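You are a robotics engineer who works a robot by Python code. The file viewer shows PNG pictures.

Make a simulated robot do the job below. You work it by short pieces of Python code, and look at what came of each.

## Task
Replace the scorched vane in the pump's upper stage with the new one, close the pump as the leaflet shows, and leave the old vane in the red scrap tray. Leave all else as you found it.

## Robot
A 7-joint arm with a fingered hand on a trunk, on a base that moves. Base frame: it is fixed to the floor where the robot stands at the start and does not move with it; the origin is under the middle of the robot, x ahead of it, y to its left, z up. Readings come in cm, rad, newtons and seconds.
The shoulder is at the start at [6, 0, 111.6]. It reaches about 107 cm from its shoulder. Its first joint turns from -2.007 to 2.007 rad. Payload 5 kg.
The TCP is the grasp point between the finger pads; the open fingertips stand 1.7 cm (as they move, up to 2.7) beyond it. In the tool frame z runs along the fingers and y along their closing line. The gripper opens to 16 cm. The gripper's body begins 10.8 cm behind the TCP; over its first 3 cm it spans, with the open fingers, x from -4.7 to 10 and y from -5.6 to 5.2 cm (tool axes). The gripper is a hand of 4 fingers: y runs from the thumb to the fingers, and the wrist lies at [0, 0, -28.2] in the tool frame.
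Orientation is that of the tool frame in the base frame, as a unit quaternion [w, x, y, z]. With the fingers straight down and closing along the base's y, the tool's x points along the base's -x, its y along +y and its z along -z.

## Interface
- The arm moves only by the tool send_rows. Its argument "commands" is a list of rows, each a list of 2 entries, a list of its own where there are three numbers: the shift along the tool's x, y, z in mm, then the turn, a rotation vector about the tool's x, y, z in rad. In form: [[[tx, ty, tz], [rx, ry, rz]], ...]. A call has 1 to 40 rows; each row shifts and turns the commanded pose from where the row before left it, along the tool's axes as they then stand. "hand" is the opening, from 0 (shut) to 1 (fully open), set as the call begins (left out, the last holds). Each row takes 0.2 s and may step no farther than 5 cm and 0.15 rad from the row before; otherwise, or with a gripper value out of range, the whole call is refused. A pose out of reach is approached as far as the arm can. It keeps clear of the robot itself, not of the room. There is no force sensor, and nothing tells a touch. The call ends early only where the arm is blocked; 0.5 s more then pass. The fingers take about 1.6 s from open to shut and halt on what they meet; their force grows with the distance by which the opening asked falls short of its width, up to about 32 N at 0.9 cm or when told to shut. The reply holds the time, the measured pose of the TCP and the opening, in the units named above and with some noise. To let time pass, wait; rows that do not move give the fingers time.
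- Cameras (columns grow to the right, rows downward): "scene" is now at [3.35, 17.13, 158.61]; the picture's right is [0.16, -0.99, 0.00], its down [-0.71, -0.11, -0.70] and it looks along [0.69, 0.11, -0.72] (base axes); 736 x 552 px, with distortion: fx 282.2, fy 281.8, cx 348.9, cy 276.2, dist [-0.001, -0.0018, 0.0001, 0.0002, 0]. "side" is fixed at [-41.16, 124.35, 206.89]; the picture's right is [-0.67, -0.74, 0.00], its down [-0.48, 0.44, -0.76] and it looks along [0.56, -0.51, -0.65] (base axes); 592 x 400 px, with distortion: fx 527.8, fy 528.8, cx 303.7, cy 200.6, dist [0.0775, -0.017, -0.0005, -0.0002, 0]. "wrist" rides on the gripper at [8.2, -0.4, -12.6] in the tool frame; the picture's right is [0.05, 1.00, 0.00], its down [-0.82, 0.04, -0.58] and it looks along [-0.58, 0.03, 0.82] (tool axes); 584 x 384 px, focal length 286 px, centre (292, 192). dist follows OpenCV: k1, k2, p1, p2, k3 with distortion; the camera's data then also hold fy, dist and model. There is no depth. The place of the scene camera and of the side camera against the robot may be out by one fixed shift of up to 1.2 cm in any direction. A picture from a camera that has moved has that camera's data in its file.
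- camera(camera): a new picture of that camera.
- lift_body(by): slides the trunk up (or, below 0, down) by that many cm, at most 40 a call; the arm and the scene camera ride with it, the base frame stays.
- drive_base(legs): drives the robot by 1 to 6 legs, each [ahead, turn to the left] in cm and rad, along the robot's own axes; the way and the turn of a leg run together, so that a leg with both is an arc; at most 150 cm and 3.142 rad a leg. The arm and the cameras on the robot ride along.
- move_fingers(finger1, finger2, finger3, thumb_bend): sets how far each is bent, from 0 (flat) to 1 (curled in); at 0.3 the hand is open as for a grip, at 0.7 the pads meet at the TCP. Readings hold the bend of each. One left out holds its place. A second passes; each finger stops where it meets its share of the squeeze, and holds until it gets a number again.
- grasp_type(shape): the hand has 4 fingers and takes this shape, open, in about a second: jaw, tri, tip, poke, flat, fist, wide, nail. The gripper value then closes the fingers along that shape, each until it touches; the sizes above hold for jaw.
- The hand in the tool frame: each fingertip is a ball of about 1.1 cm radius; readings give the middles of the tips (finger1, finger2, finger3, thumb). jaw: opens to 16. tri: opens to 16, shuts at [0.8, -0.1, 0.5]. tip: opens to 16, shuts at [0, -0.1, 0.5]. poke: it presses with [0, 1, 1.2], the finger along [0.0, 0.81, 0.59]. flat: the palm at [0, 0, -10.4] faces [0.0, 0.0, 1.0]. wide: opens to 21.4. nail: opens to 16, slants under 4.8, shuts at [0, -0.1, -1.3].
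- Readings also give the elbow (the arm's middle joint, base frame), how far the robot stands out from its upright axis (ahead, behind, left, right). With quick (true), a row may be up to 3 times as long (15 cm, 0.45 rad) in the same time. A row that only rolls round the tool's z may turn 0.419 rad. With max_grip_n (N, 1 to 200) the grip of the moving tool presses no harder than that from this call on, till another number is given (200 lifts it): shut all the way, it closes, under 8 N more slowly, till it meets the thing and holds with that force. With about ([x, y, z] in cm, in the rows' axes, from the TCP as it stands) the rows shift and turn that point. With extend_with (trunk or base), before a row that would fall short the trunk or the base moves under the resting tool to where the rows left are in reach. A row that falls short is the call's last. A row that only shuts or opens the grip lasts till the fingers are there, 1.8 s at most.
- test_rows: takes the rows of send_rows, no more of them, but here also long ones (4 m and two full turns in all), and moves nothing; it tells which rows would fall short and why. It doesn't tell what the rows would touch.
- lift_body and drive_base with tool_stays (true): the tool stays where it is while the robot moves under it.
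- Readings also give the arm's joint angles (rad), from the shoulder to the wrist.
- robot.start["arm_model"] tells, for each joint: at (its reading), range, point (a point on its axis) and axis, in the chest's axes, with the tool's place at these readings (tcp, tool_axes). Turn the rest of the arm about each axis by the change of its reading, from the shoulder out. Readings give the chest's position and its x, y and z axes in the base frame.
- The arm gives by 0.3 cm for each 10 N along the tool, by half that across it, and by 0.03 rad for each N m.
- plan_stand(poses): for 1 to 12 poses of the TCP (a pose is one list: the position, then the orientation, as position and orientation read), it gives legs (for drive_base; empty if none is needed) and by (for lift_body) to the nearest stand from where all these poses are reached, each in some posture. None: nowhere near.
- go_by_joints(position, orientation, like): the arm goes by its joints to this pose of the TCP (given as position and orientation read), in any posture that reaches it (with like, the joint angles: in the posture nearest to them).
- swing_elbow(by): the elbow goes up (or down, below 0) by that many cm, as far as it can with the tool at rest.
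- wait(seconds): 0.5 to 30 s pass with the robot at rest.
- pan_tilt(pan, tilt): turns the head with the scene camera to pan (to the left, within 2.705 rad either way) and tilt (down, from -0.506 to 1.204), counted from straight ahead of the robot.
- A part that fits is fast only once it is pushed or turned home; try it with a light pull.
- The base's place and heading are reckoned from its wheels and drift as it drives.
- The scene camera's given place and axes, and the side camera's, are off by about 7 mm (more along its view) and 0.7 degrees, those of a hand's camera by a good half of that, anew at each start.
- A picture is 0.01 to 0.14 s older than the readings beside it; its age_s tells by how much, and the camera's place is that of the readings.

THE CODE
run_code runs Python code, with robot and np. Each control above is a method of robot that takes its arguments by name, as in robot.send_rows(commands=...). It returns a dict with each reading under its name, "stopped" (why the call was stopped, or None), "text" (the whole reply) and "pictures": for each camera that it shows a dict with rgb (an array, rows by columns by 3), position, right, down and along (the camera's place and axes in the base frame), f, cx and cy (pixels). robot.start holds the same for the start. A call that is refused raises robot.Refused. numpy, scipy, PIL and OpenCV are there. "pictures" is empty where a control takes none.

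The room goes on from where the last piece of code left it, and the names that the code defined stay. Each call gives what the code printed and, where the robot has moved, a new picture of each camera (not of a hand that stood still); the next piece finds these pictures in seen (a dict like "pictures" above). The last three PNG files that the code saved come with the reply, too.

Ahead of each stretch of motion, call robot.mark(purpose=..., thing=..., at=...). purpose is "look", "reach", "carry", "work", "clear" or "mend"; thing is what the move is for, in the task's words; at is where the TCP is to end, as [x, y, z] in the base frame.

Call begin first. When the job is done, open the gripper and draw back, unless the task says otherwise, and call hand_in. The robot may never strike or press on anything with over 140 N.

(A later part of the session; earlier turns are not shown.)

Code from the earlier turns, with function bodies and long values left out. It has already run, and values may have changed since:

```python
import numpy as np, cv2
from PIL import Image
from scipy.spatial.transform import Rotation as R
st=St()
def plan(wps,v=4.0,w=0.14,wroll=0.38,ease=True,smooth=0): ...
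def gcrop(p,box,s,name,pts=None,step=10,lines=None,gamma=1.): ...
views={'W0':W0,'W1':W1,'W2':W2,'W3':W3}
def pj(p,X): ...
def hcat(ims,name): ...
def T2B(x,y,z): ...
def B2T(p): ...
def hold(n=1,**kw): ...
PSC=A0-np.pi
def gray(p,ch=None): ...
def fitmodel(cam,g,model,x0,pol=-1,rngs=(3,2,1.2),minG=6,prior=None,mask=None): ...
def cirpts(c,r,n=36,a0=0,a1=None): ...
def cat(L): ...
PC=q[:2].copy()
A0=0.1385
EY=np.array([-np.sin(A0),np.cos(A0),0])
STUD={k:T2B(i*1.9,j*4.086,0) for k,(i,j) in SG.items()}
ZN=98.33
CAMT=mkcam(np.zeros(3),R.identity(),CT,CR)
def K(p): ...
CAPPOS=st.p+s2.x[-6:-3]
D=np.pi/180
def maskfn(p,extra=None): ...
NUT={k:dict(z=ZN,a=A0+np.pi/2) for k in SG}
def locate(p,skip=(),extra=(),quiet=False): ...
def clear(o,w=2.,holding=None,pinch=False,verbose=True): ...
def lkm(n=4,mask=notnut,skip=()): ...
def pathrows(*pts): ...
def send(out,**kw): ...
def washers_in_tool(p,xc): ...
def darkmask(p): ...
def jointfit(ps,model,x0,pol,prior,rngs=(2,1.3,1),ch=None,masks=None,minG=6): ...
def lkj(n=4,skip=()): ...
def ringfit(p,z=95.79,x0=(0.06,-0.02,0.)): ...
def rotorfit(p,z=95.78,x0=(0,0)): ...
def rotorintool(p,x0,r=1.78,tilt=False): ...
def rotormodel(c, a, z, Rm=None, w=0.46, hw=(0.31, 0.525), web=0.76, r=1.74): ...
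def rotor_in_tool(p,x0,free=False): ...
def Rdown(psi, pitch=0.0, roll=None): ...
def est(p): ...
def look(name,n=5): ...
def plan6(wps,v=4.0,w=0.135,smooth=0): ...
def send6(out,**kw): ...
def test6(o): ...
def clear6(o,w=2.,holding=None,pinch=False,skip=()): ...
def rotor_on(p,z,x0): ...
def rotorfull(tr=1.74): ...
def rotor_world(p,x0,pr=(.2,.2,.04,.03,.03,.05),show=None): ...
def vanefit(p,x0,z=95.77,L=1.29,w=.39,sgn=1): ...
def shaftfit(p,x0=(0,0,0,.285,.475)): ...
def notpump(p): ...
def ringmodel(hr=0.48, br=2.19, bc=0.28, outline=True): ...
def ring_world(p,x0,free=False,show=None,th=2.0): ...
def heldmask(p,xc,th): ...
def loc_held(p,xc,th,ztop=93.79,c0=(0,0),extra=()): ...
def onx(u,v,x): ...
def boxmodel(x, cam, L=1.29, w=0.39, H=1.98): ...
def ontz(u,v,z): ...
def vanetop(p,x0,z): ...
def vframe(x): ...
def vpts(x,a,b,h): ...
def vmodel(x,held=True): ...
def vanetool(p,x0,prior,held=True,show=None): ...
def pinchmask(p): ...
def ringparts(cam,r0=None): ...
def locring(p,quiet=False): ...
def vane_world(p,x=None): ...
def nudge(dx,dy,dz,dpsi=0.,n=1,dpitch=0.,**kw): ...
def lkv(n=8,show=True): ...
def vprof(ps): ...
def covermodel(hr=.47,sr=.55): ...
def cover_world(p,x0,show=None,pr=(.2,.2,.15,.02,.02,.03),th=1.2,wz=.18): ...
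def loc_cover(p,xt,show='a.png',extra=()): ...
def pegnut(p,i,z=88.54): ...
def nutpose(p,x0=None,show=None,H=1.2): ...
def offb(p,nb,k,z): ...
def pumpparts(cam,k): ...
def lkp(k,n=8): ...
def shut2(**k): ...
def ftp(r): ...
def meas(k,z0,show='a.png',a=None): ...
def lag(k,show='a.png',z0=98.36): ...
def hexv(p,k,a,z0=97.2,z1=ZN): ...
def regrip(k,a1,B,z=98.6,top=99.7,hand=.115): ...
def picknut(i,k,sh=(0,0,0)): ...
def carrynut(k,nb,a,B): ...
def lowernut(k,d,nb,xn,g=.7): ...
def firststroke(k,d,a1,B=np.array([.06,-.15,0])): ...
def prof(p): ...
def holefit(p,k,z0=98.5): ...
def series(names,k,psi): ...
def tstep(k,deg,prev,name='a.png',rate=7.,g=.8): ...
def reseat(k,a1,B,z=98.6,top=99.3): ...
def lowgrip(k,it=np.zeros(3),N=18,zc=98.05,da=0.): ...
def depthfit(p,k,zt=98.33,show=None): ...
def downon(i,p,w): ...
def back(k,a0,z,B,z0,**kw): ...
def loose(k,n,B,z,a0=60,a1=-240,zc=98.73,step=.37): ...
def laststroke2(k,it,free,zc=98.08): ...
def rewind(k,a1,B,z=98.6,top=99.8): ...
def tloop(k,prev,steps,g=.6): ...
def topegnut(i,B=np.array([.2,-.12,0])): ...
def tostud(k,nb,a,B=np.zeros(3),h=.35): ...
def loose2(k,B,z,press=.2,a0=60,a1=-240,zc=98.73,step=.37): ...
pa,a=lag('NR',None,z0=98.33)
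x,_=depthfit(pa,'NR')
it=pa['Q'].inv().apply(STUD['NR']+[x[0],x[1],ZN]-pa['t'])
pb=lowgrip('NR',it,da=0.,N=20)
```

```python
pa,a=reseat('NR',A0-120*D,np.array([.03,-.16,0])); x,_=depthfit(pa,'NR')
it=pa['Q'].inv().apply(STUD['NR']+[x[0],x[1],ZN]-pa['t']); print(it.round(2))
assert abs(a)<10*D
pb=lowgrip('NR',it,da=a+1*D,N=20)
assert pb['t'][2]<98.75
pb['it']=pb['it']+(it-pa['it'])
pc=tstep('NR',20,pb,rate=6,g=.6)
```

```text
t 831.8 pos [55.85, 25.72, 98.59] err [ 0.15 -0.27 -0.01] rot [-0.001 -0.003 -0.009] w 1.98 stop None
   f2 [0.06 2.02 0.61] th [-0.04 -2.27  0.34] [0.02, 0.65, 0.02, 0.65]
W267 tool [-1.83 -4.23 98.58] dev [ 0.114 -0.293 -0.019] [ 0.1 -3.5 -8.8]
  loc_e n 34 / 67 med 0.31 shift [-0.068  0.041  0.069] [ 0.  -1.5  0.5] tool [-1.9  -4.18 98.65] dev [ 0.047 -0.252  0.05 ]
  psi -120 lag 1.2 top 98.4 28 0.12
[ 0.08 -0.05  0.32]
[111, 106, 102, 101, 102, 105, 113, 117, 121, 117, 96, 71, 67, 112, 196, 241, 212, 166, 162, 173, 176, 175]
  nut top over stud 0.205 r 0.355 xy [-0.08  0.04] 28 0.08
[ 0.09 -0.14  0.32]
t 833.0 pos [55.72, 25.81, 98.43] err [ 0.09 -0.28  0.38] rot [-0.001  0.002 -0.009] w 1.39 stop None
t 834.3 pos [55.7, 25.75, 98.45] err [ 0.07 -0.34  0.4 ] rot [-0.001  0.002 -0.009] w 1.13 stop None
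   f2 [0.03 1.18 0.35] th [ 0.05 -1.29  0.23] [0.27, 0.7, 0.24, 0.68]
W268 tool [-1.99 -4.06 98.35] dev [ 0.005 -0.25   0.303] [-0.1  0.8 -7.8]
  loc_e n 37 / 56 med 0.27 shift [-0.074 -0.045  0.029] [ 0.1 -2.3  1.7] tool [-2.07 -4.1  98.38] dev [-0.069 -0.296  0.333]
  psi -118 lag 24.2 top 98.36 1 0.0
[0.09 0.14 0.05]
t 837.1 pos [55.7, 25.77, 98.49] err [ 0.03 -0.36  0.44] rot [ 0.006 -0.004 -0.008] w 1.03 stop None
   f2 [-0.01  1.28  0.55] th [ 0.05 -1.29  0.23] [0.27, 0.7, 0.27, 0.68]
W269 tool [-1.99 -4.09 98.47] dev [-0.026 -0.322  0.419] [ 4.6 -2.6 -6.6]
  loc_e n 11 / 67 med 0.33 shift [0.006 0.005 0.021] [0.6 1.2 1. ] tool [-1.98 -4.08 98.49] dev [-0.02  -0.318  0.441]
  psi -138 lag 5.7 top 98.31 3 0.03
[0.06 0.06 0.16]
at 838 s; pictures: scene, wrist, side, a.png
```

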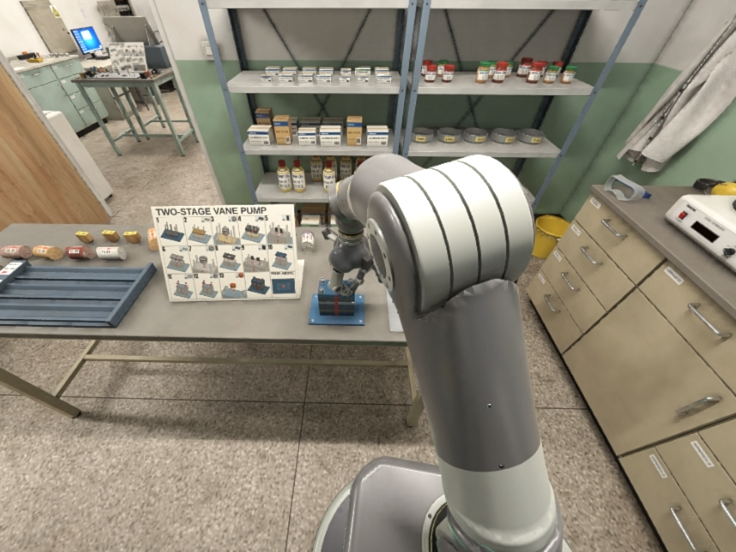

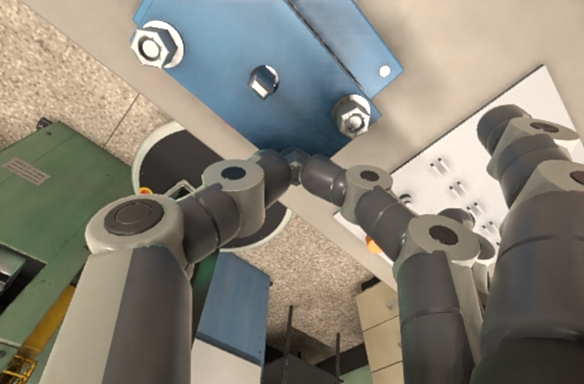

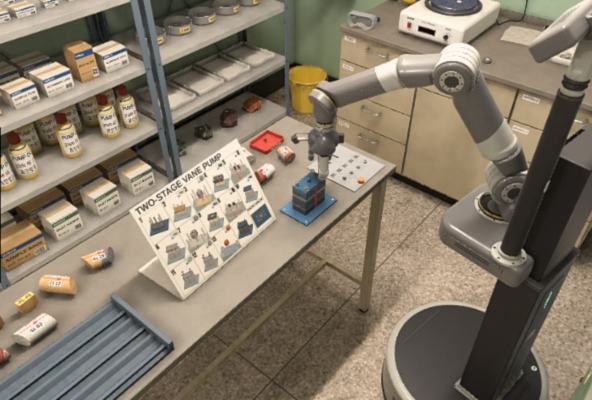

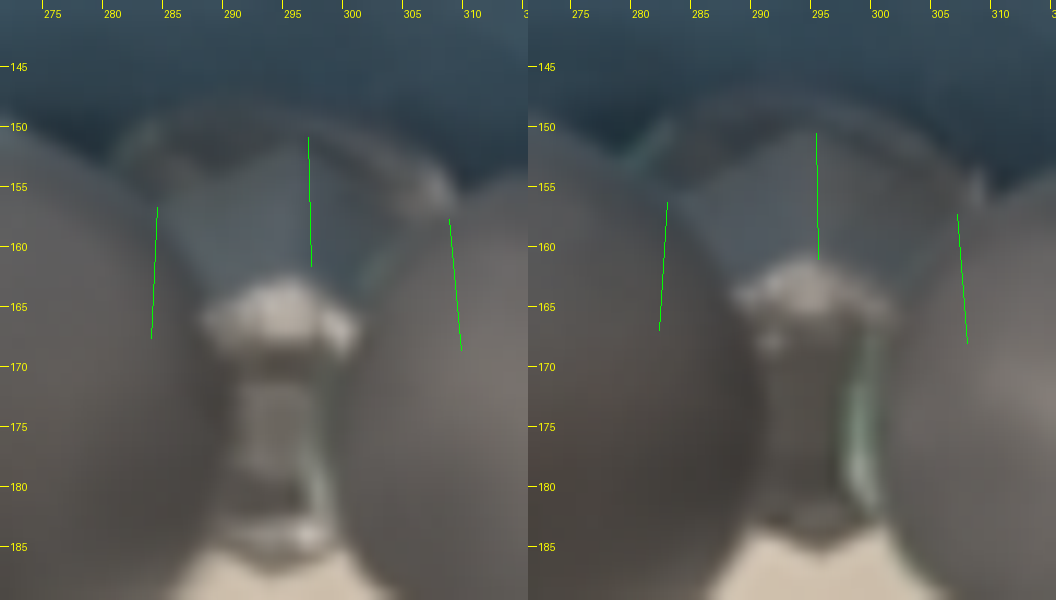

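```python
def tstep(k,deg,prev,name='a.png',rate=7.,g=.8,**kw):
    a1=st.psi; n=int(np.ceil(deg/rate))+1; s=np.cumsum([.5]+[1]*(n-2)+[.6]); s=s/s[-1]*deg
    c=st.R.apply(prev['it']*[g,g*.5,0]); p0=st.p.copy()
    r=send(np.array([np.r_[p0+c*min(1,(j+1)/2),a1-b*D,0] for j,b in enumerate(s)]),**kw); ftp(r)
    p,a=lag(k,None); p['it']=p['Q'].inv().apply(STUD[k]+[0,0,ZN]-p['t']); print(p['it'].round(2)); p['psi']=st.psi
    hcat([gcrop(q,(272,140,316,190),12,None,gamma=.8,step=5,lines=hexv(q,k,q['psi']+np.pi/2)) for q in(prev,p)],name); return p
pd_=tstep('NR',24,pc,rate=6,g=.5,max_grip_n=25)
```

```text
t 839.2 pos [55.64, 25.89, 98.54] err [-0.06 -0.26  0.49] rot [ 0.004 -0.001 -0.007] w 1.07 stop None
   f2 [-0.05  1.4   0.53] th [ 0.05 -1.29  0.23] [0.27, 0.69, 0.27, 0.68]
W270 tool [-2.01 -4.02 98.41] dev [-0.083 -0.271  0.363] [ 4.1  0.1 -6.7]
  loc_e n 18 / 85 med 0.49 shift [-0.011  0.     0.006] [ 0.2 -0.3 -0.8] tool [-2.02 -4.02 98.42] dev [-0.094 -0.27   0.368]
  psi -162 lag 4.7 top 98.35 3 0.02
[0.09 0.1  0.09]
at 840 s; pictures: scene, wrist, side, a.png
```

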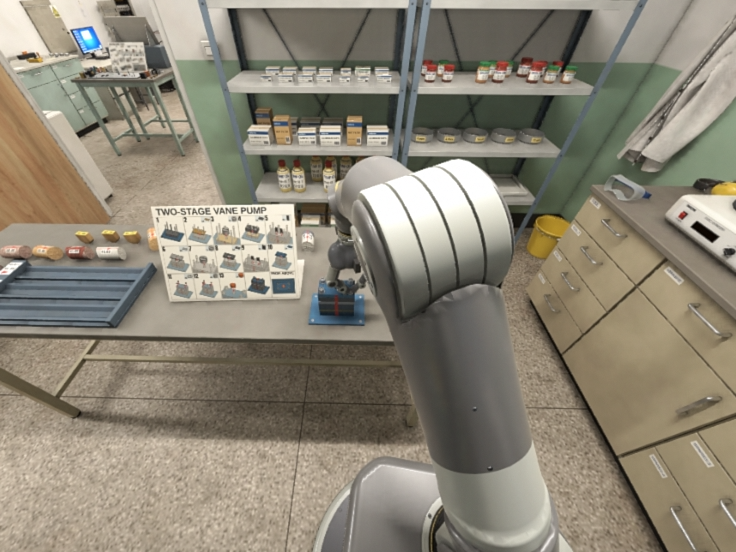

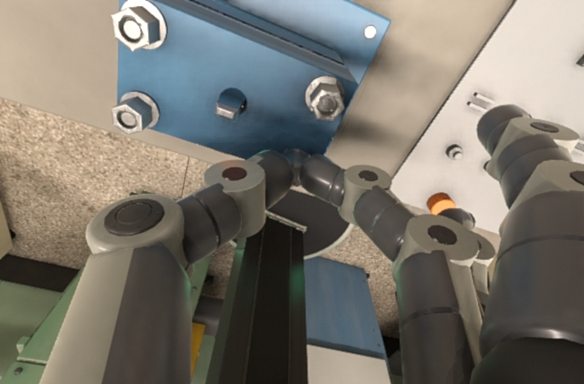

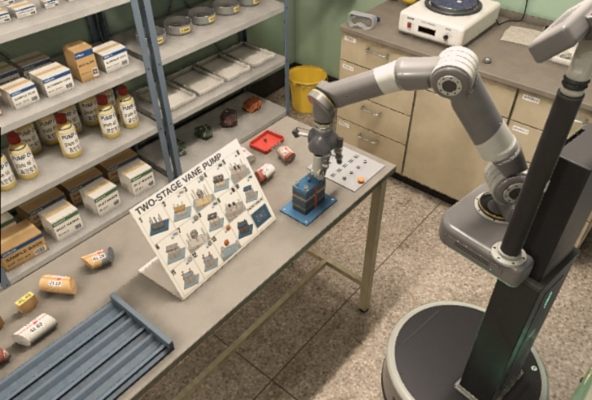

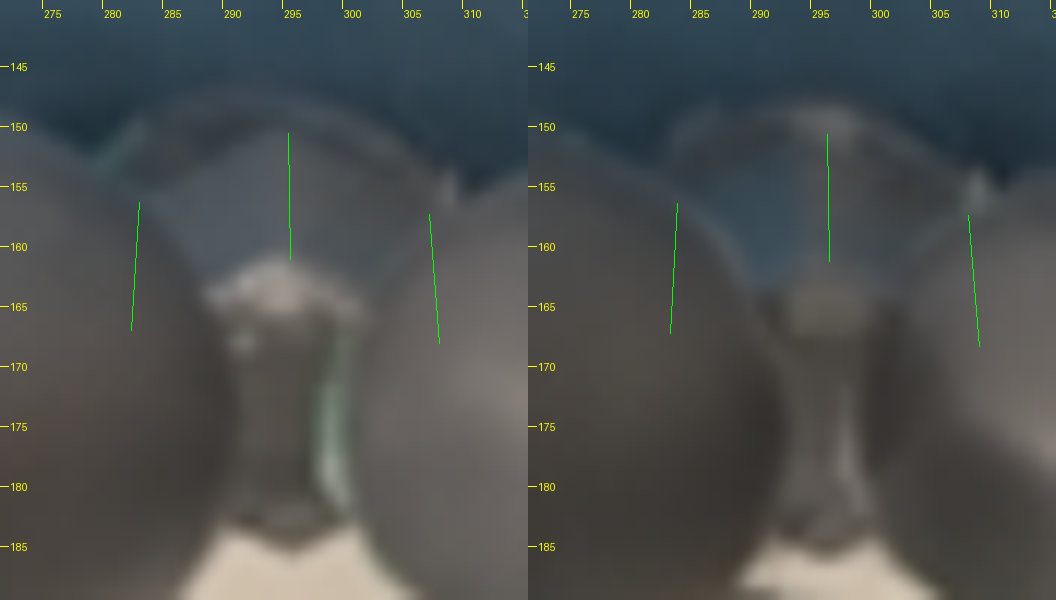

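```python
pe=tloop('NR',pd_,[24,22],g=.5)
```

```text
t 841.0 pos [55.69, 25.93, 98.55] err [-0.06 -0.21  0.5 ] rot [ 0.004 -0.004 -0.003] w 1.14 stop None
   f2 [-0.05  1.4   0.53] th [-0.02 -1.48  0.17] [0.27, 0.69, 0.27, 0.68]
W271 tool [-1.95 -3.97 98.41] dev [-0.088 -0.212  0.357] [ 2.4 -2.9 -3. ]
  loc_e n 15 / 79 med 0.26 shift [ 0.02  -0.021  0.006] [-0.4  0.1 -0.9] tool [-1.93 -3.99 98.41] dev [-0.067 -0.232  0.362]
  psi -186 lag 7.5 top 98.29 6 0.03
[0.04 0.09 0.08]
t 842.8 pos [55.83, 26.04, 98.44] err [ 0.06 -0.08  0.39] rot [-0.    -0.002 -0.007] w 1.02 stop None
   f2 [-0.05  1.4   0.53] th [ 0.03 -1.35  0.34] [0.27, 0.69, 0.27, 0.68]
W272 tool [-1.85 -3.88 98.43] dev [-0.021 -0.089  0.382] [ 0.1 -1.9 -6.4]
  loc_e n 17 / 62 med 0.38 shift [-0.024 -0.074  0.017] [-0.5 -0.7 -2.3] tool [-1.88 -3.95 98.45] dev [-0.045 -0.163  0.4  ]
  psi -208 lag 11.1 top 98.31 5 0.05
[0.05 0.13 0.12]
at 843 s; pictures: scene, wrist, side, tmp2.png, a.png
```

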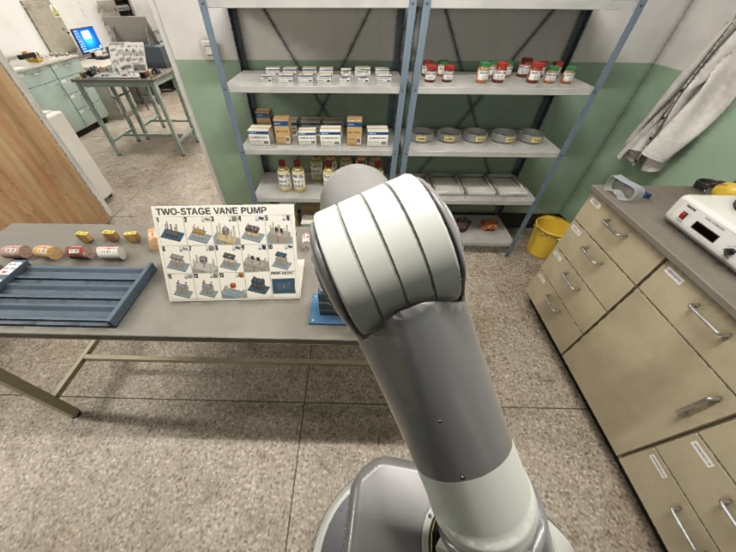

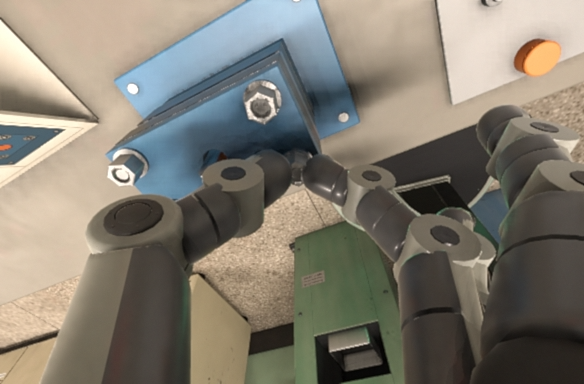

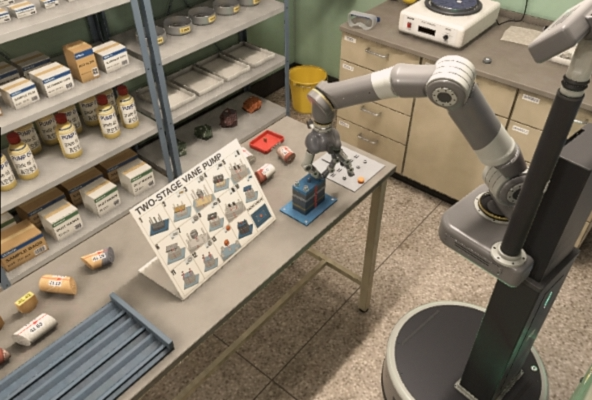

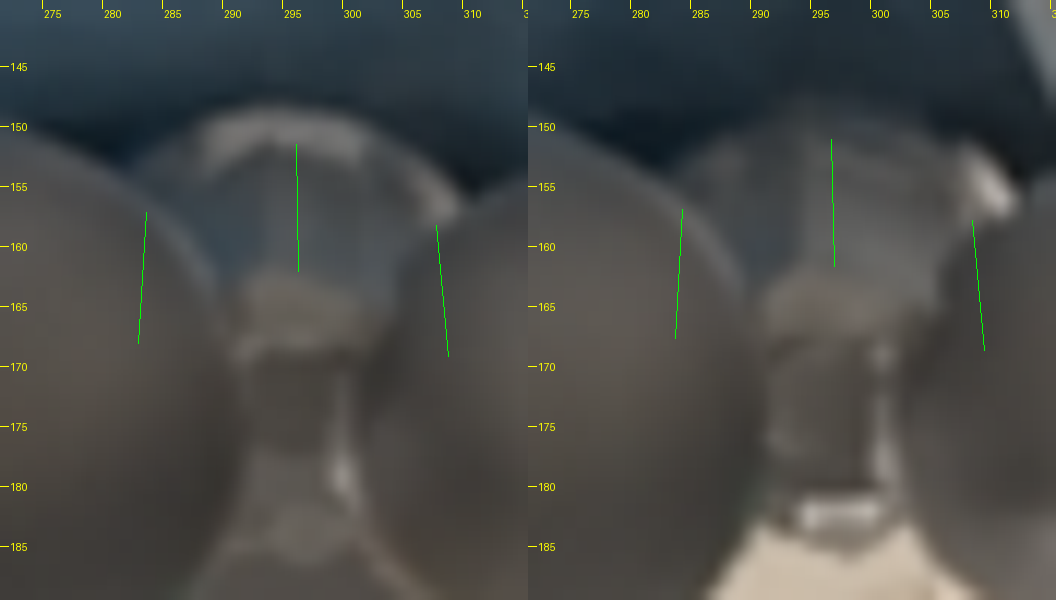

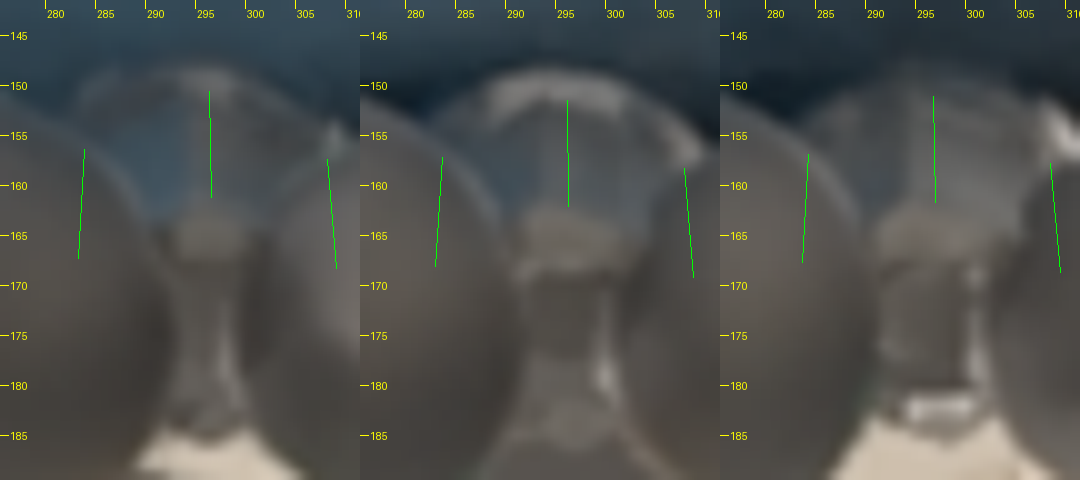

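```python
robot.mark(purpose='clear',thing='nut',at=list(STUD['NR']+[0,0,100]))
p1=STUD['NR']+[-.03,.1,99.9]; a0=st.psi
r=send(np.array([np.r_[st.p+[0,0,.45],a0,0],np.r_[st.p+[0,0,.8],a0,0],np.r_[p1-[0,0,.4],a0,0],np.r_[p1,a0,0]]),hand=0.135,max_grip_n=14); ftp(r)
pa,a=lag('NR',None,z0=98.3); x,im=depthfit(pa,'NR',show='a.png')
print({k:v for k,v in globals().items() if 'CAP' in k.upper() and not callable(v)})
for i in range(0,9):
    a_,b_,c_,r=st.log[i]; print(i,r['t'],B2T(a_),(np.array(r['position'])-a_).round(2),round((b_-A0)/D),r['gripper_width'],r['fingertips'][1],r['fingertips'][3])
print([(n,B2T(v['cmd'][0]).round(1).tolist()) for n,v in list(views.items())[:14] if 'cmd' in v])
```

```text
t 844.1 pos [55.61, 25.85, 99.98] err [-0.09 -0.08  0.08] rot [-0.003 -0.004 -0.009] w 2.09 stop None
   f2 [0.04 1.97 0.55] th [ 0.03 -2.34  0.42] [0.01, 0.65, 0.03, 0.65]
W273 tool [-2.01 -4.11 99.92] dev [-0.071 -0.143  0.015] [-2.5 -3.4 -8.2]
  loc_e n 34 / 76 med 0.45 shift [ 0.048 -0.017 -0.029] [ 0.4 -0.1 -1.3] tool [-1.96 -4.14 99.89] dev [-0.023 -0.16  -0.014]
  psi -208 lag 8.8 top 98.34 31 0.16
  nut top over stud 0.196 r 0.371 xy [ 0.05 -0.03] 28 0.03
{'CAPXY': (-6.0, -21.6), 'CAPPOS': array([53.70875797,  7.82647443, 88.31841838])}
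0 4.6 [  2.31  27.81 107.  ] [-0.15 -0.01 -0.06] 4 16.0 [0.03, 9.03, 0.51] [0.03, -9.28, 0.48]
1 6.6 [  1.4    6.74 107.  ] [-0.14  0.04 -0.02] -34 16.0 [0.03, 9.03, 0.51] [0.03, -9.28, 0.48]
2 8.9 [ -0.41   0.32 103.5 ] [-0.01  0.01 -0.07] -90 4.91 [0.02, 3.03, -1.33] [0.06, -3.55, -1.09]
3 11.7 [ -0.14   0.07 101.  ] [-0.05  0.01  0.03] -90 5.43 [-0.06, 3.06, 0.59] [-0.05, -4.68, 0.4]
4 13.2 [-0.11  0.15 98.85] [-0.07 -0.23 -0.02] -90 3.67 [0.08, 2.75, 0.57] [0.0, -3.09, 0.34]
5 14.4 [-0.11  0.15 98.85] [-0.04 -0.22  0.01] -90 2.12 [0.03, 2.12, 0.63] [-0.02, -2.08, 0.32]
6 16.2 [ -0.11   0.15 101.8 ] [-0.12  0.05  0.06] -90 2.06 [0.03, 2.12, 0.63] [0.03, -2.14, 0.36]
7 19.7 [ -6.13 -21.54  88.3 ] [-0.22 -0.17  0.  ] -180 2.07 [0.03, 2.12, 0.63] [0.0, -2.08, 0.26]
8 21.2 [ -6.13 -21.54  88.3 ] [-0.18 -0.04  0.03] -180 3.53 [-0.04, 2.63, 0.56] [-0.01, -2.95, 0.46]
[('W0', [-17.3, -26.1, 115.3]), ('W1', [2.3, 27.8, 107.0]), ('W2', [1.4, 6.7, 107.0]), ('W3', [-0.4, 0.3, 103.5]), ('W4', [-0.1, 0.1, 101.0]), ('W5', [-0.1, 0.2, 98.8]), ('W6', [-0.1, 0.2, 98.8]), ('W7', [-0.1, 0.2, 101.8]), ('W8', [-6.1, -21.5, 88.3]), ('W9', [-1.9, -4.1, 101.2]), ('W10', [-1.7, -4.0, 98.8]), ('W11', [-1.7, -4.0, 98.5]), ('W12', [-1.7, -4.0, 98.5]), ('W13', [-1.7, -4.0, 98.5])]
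at 844 s; pictures: scene, wrist, side, a.png
```

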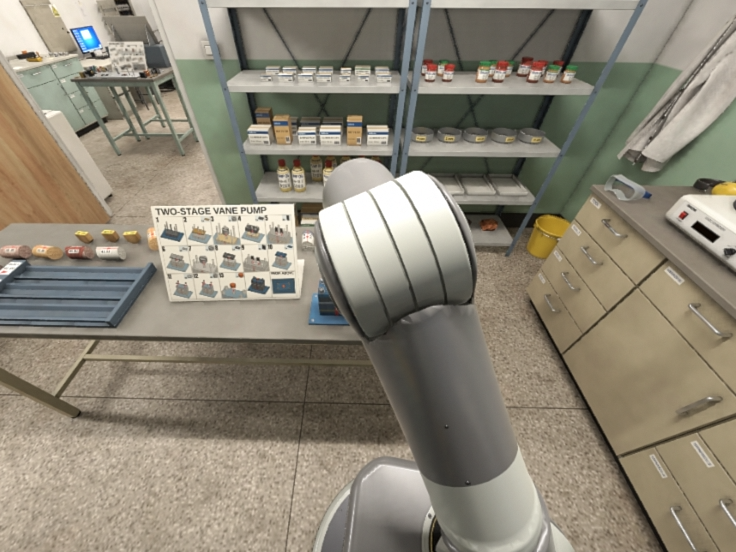

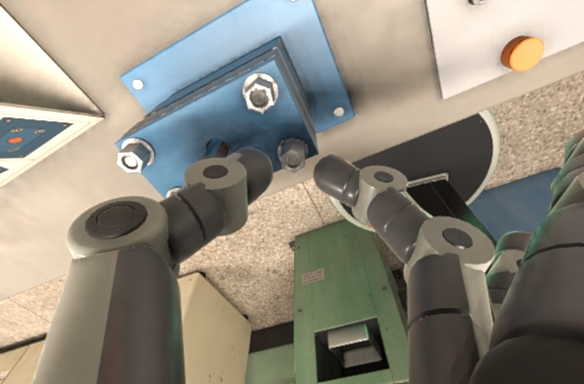

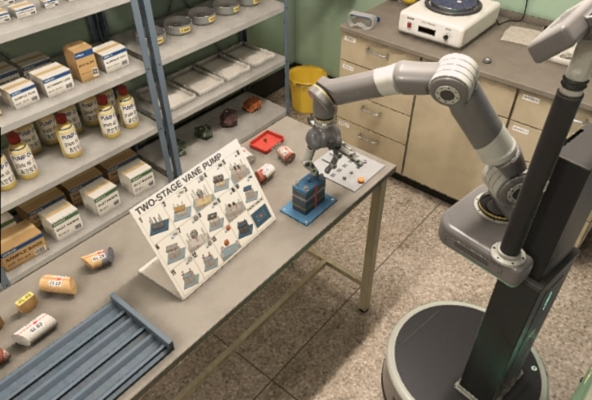

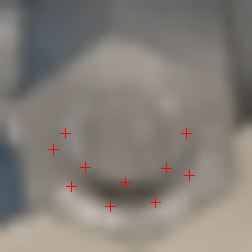

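```python
NUT['NR']=dict(z=98.32,a=A0+(-199+90)*D)
hcat([gcrop(views[n],(245,95,345,225),3.2,None,step=10) for n in('W4','W5','W6','W7','W8')],'a.png')
def orange(p): f=p['f32'] if 'f32' in p else p['rgb'].astype(float); return f[...,0]-f[...,2]
def capfit(p,x0,cam=None,pr=(.5,.5,.4,.1),show=None,h=None):
    cam=cam or p.get('cam') or K(p); g=orange(p)
    x,i=fitmodel(cam,gray(p)*.5+g*.5,lambda x:cirpts(x[:3],x[3],48),x0,pol=-1,rngs=(4,2,1.2),prior=list(pr),minG=4,mask=maskfn(p))
    if show: c=pj(cam,x[:3])[0].round().astype(int); gcrop(p,(c[0]-40,c[1]-45,c[0]+40,c[1]+35),9,show,pts=list(pj(cam,cirpts(x[:3],x[3],24)[0])))
    print('  cap',B2T(x[:3]).round(2),'r',x[3].round(3),i['n'],round(i['rms'],2)); return x,i
for n in('W3','W4','W5'):
    v=views[n]; v['cam']=v.get('cam') or K(v); print(n,end=''); capfit(v,[*PC,98.75,1.15],pr=(.02,.02,.5,.2))
```

```text
W3  cap [-0.06  0.01 98.79] r 1.177 43 0.2
W4  cap [-0.   -0.   98.78] r 1.173 46 0.16
W5  cap [-0.03  0.   98.64] r 1.174 42 0.27
at 844 s; pictures: a.png
```

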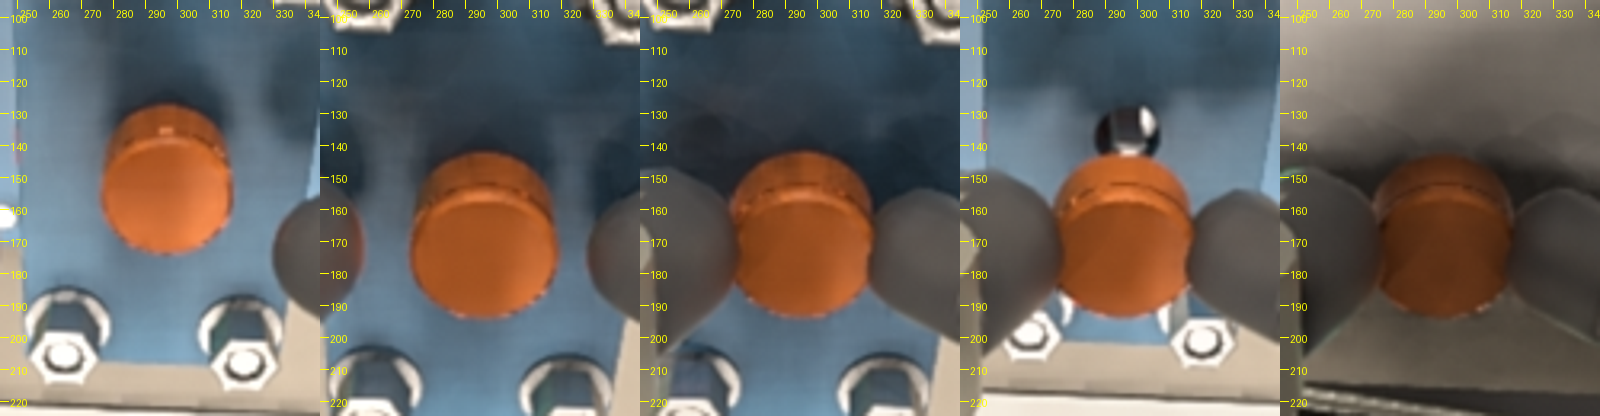

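```python
def capsil(cam,c,zt,zb,r,n=22,half=1.45):
    dv=cam['position']-np.r_[c[:2],0]; b=np.arctan2(dv[1],dv[0])
    return cat([cirpts([c[0],c[1],zt],r,n,b+np.pi-half,b+np.pi+half),cirpts([c[0],c[1],zb],r,n,b-half,b+half)])
def capfit2(p,x0,pr,show=None,mask=True,half=1.45):
    cam=p.get('cam') or K(p); g=np.clip(orange(p),-60,200)*.6+gray(p)*.0
    x,i=fitmodel(cam,g,lambda x:capsil(cam,x[:2],x[2],x[3],x[4],half=half),x0,pol=-1,rngs=(4,2,1.3),prior=list(pr),minG=3,mask=maskfn(p) if mask else None)
    print('  cap',B2T(x[:3])[:2].round(2),'top',x[2].round(2),'bot',x[3].round(2),'r',x[4].round(3),i['n'],round(i['rms'],2))
    c=pj(cam,x[:3])[0].round().astype(int); im=gcrop(p,(c[0]-35,c[1]-40,c[0]+35,c[1]+30),4.5,show,step=0,pts=list(pj(cam,capsil(cam,x[:2],x[2],x[3],x[4],8)[0]))); return x,im
ims=[]
NUTsave=dict(NUT)
for k in NUT: NUT[k]=dict(z=ZN,a=A0+np.pi/2)
for n in('W3','W4','W5'):
    v=views[n]; locate(v); print(n,end=''); x,im=capfit2(v,[*PC,98.7,97.05,1.17],(.01,.01,.5,.5,.2)); ims.append(im)
NUT.update(NUTsave)
for n in('W223','W224','W226'):
    v=views[n]; print(n,end=''); x,im=capfit2(v,[*CAPPOS[:2],88.2,86.57,1.17],(.5,.5,.5,.005,.2)); ims.append(im)
W=Image.new('RGB',(315*3,315*2))
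for j,im in enumerate(ims): W.paste(im,(315*(j%3),315*(j//3)))
W.save('a.png')
```

```text
loc ['bNR', 'nNL', 'nFL', 'nNR', 'nFR'] shift [ 0.049  0.035 -0.022] res 1.0 tool [ -0.4    0.38 103.42] dev [ 0.001  0.052 -0.082]
W3  cap [-0.01 -0.  ] top 98.79 bot 97.34 r 1.164 44 0.06
  loc ['nNL', 'nFL', 'nNR', 'nFR'] shift [-0.028  0.031 -0.002] res 0.7 tool [ -0.19   0.07 101.02] dev [-0.053  0.002  0.019]
W4  cap [-0.01 -0.  ] top 98.76 bot 97.34 r 1.164 44 0.07
  loc ['nNL', 'nNR', 'nFR'] shift [0.016 0.006 0.053] res 1.0 tool [-0.12 -0.01 98.85] dev [ 0.009 -0.16   0.001]
W5  cap [-0.02  0.  ] top 98.76 bot 97.34 r 1.164 44 0.05
W223  cap [ -6.5  -21.94] top 87.87 bot 86.57 r 1.179 41 0.09
W224  cap [ -6.49 -21.94] top 87.87 bot 86.57 r 1.18 34 0.04
W226  cap [ -6.49 -21.94] top 87.87 bot 86.57 r 1.177 40 0.04
at 844 s; pictures: a.png
```

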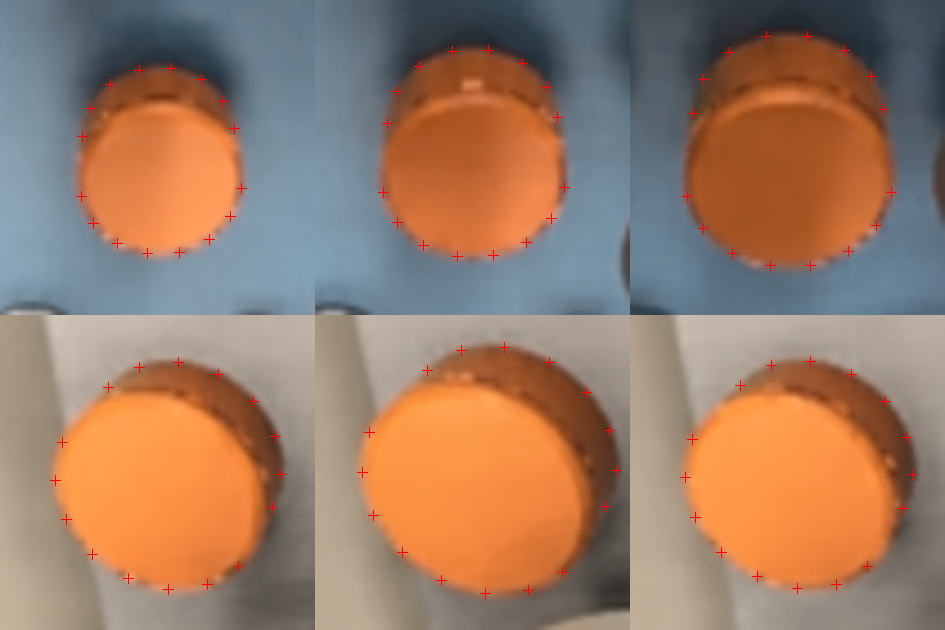

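```python
CAP=T2B(-6.49,-21.94,0)
robot.mark(purpose='reach',thing='orange cap',at=list(CAP+[0,0,88.25]))
tgt=CAP+[-.08,.14,90.0]; a0=st.psi; f=lambda s:a0+(PSC-a0)*s; t0=B2T(st.p)
o=plan([(np.r_[st.p[:2],101.6],f(.1)),(T2B(-3.5,-11,101.6),f(.7)),(tgt+[0,0,4.5]+1.*EY,PSC),(tgt,PSC)],smooth=1.5); o=np.vstack([np.r_[st.p+[0,0,.8],a0,0],o,o[-1:]])
p_=st.p.copy(),st.psi; st.p,st.psi=o[0][:3],o[0][3]; c=clear(o[1:],3.7,False,True); st.p,st.psi=p_
assert c['pump']>.3
r=send(o,hand=0.22,max_grip_n=8); ftp(r)
def notcap(uv): return np.hypot(uv[:,0]-294,uv[:,1]-160)>45
p=lkm(8,mask=notcap); x,im=capfit2(p,[*CAP[:2],87.9,86.57,1.17],(.5,.5,.3,.005,.2),show='a.png'); print(p['Q'].inv().apply(x[:3]-p['t']).round(2))
```

```text
clear {'pump': 0.7, 'table': 1.7}
t 846.5 pos [53.45, 7.15, 90.06] err [-0.12 -0.5   0.06] rot [ 0.002  0.    -0.013] w 3.36 stop None
   f2 [-0.01  2.76  0.66] th [ 0.06 -3.04  0.46] [0.01, 0.61, 0.02, 0.62]
W274 tool [ -6.75 -22.21  89.95] dev [-0.142 -0.441 -0.046] [  2.5  -0.9 -11. ]
  loc_e n 99 / 100 med 0.2 shift [ 0.001 -0.004 -0.058] [ 0.4  0.1 -0.2] tool [ -6.75 -22.21  89.9 ] dev [-0.141 -0.446 -0.105]
  cap [ -6.52 -21.88] top 87.82 bot 86.57 r 1.198 44 0.04
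[ 0.22 -0.33  2.08]
at 847 s; pictures: scene, wrist, side, a.png
```

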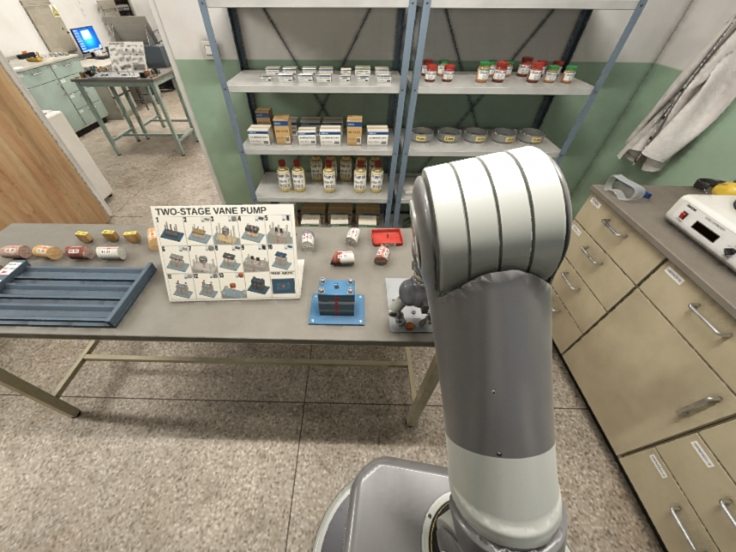

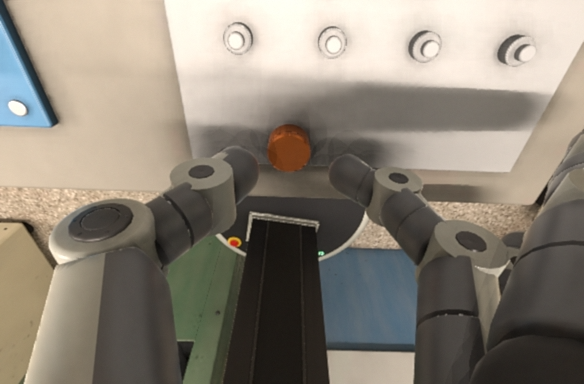

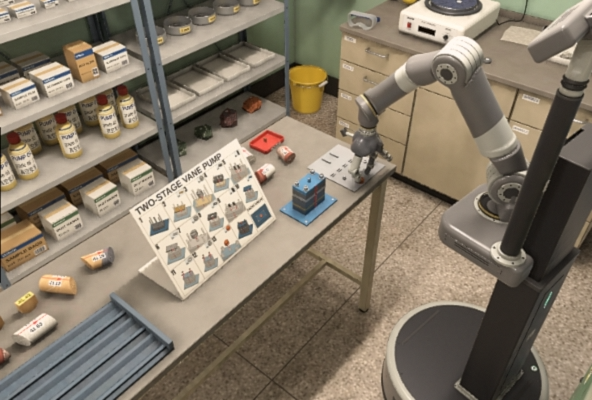

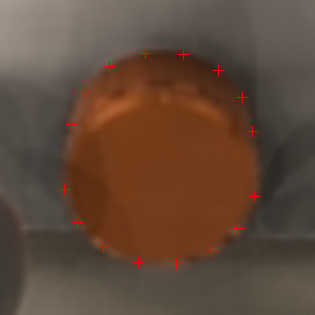

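```python
e=np.r_[x[:2],88.2]-p['t']; p0=st.p.copy(); tg=p0+e*[.7,.7,1]-[0,0,.1]
send(pathrows(p0+(tg-p0)*[.7,.7,.25],p0+(tg-p0)*[1,1,.6],p0+(tg-p0)*[1,1,.88],tg))
p=lkm(8,mask=notcap); x,im=capfit2(p,[*x[:2],87.9,86.57,1.17],(.5,.5,.3,.005,.2),show='a.png'); print(p['Q'].inv().apply(x[:3]-p['t']).round(2)); ftp(st.last)
```

```text
t 847.5 pos [53.73, 7.65, 88.5] err [ 0.04 -0.25  0.3 ] rot [ 0.002 -0.002 -0.013] w 3.43 stop None
W275 tool [ -6.52 -21.79  88.37] dev [-0.092 -0.242  0.167] [  2.4  -1.5 -11.4]
  loc_e n 96 / 97 med 0.24 shift [-0.001  0.02  -0.024] [ 0.6 -0.1  0. ] tool [ -6.52 -21.77  88.35] dev [-0.094 -0.223  0.143]
  cap [ -6.52 -21.89] top 87.85 bot 86.57 r 1.191 44 0.03
[-0.    0.12  0.49]
   f2 [-0.03  2.76  0.52] th [ 0.06 -3.04  0.46] [0.01, 0.61, 0.02, 0.61]
at 848 s; pictures: scene, wrist, side, a.png
```

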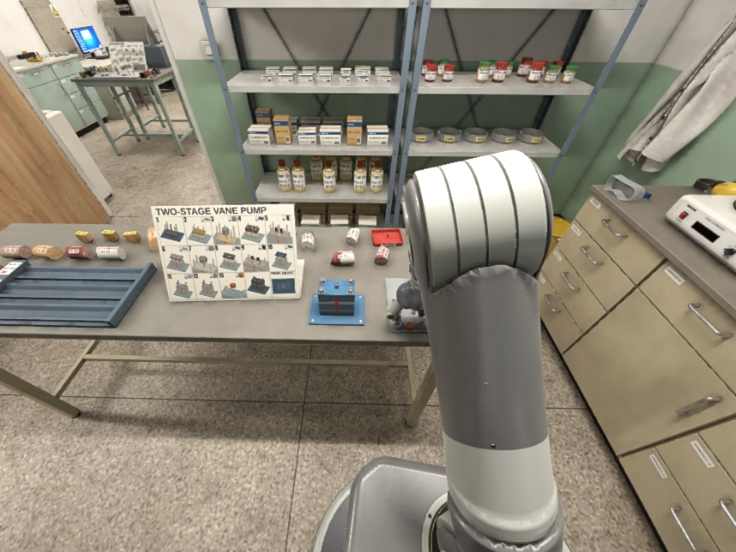

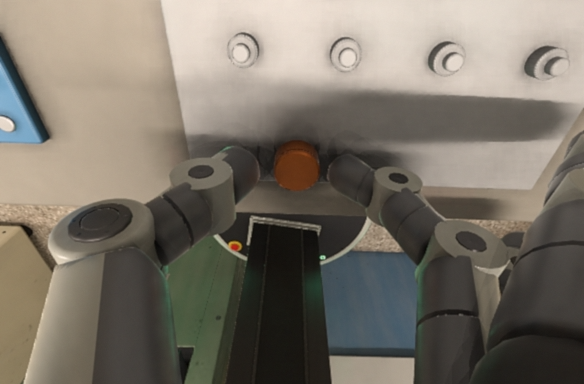

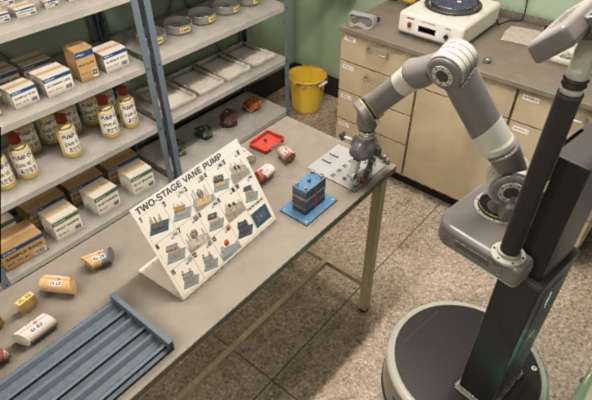

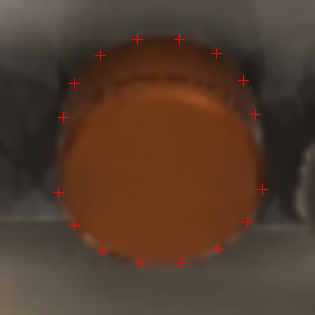

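```python
nudge(0,-.08,-.15)
r=hold(3,hand=0.11,max_grip_n=7); ftp(r)
p=lkm(8,mask=notcap); x,im=capfit2(p,[*x[:2],87.9,86.57,1.19],(.5,.5,.3,.005,.01),show=None,half=1.0); print(p['Q'].inv().apply(x[:3]-p['t']).round(2))
gcrop(p,(250,125,340,215),9,'a.png',gamma=.6,step=5)
```

```text
t 847.9 pos [53.73, 7.63, 88.49] err [ 0.03 -0.19  0.44] rot [ 0.004 -0.002 -0.013] w 3.49 stop None
t 849.0 pos [53.65, 7.6, 88.22] err [-0.05 -0.22  0.17] rot [ 0.008 -0.003 -0.011] w 2.3 stop None
   f2 [-0.08  1.91  0.56] th [-0.05 -2.34  0.4 ] [0.04, 0.66, 0.04, 0.64]
W276 tool [ -6.53 -21.83  88.26] dev [-0.108 -0.208  0.204] [ 7.8 -1.8 -9.3]
  loc_e n 97 / 97 med 0.24 shift [0.041 0.145 0.02 ] [ 1.  -0.2 -0.5] tool [ -6.47 -21.69  88.28] dev [-0.067 -0.062  0.224]
  cap [ -6.51 -21.52] top 87.88 bot 86.57 r 1.19 41 0.03
[-0.04 -0.17  0.4 ]
at 849 s; pictures: scene, wrist, side, a.png
```

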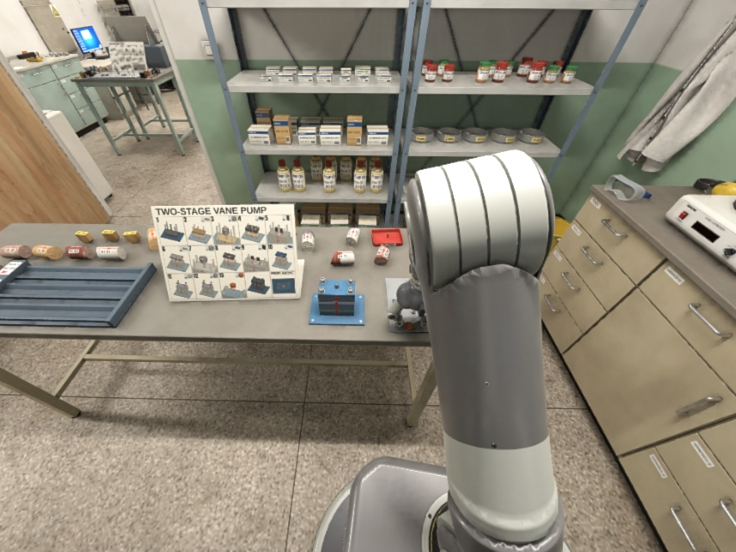

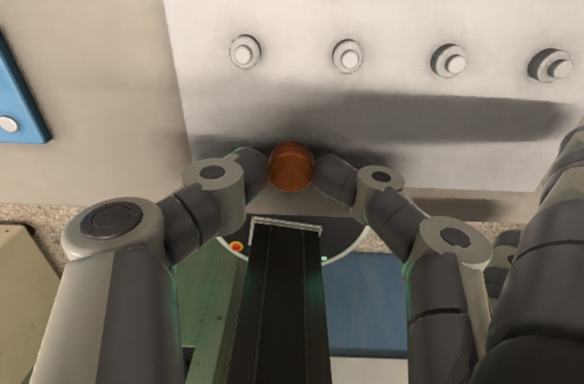

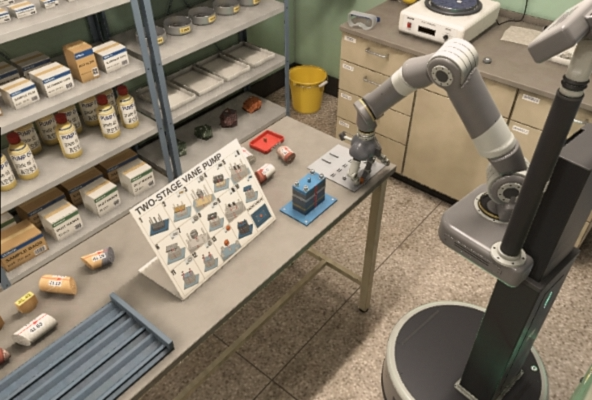

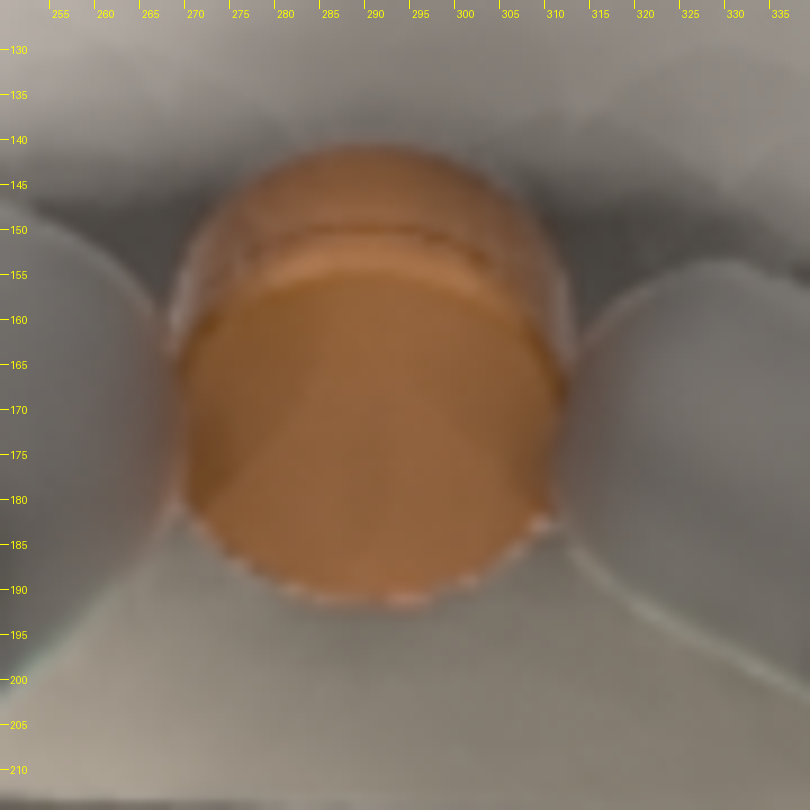

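```python
robot.mark(purpose='carry',thing='orange cap',at=list(T2B(0,0,99.1)))
pg=p
p0=st.p.copy(); r=send(pathrows(*[p0+[0,0,j] for j in(.25,.6,1.1)])); ftp(r)
p=lkm(8,mask=notcap)
def captool(p,x0,show=None,H=1.40,r=1.165):
    # top centre (3) and tilt (2) in the tool frame; outline plus the near edge of the top
    g=np.clip(orange(p),-60,200)*.6
    def mdl(x):
        Rm=R.from_rotvec([x[3],x[4],0])
        return tuple(Rm.apply(q)+x[:3] for q in cat([cirpts([0,0,0],r,22,np.pi-1.05,np.pi+1.05),cirpts([0,0,H],r,26,-1.35,1.35)]))
    x,i=fitmodel(CAMT,g,mdl,x0,pol=-1,rngs=(3,2,1.3),prior=[.3,.3,.05,.15,.03],minG=3)
    b=x[:3]+R.from_rotvec([x[3],x[4],0]).apply([0,0,H]); print('  cap in tool top',x[:3].round(3),'tilt',(x[3:]/D).round(1),'bottom',b.round(3),i['n'],round(i['rms'],2))
    return x,b,gcrop(p,(255,128,330,203),6.5,show,gamma=.6,step=5,pts=list(pj(CAMT,mdl(x)[0][::3])))
xc0,b0,i0=captool(pg,[0,-.15,.33,0,0]); xc,cb,i1=captool(p,xc0); xo,bo,i2=captool(views['W7'],[0,0,.08,0,0]); hcat([i0,i1,i2],'a.png')
```

```text
t 850.1 pos [53.69, 7.71, 89.15] err [-0.01 -0.11 -0.  ] rot [ 0.    -0.002 -0.015] w 2.21 stop None
   f2 [-0.08  1.91  0.56] th [-0.05 -2.34  0.4 ] [0.24, 0.66, 0.21, 0.64]
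W277 tool [ -6.53 -21.8   89.12] dev [-0.118 -0.18  -0.039] [  0.9  -0.9 -12.2]
  loc_e n 97 / 97 med 0.24 shift [ 0.029  0.004 -0.018] [ 0.4 -0.2  0.2] tool [ -6.5 -21.8  89.1] dev [-0.089 -0.177 -0.057]
  cap in tool top [-0.025 -0.163  0.326] tilt [0.1 0.3] bottom [-0.017 -0.164  1.726] 48 0.04
  cap in tool top [ 0.003 -0.13   0.317] tilt [-0.3  0.4] bottom [ 0.014 -0.122  1.717] 48 0.07
  cap in tool top [-0.041  0.08   0.176] tilt [-0.2 -0.4] bottom [-0.05   0.084  1.576] 48 0.08
at 850 s; pictures: scene, wrist, side, a.png
```

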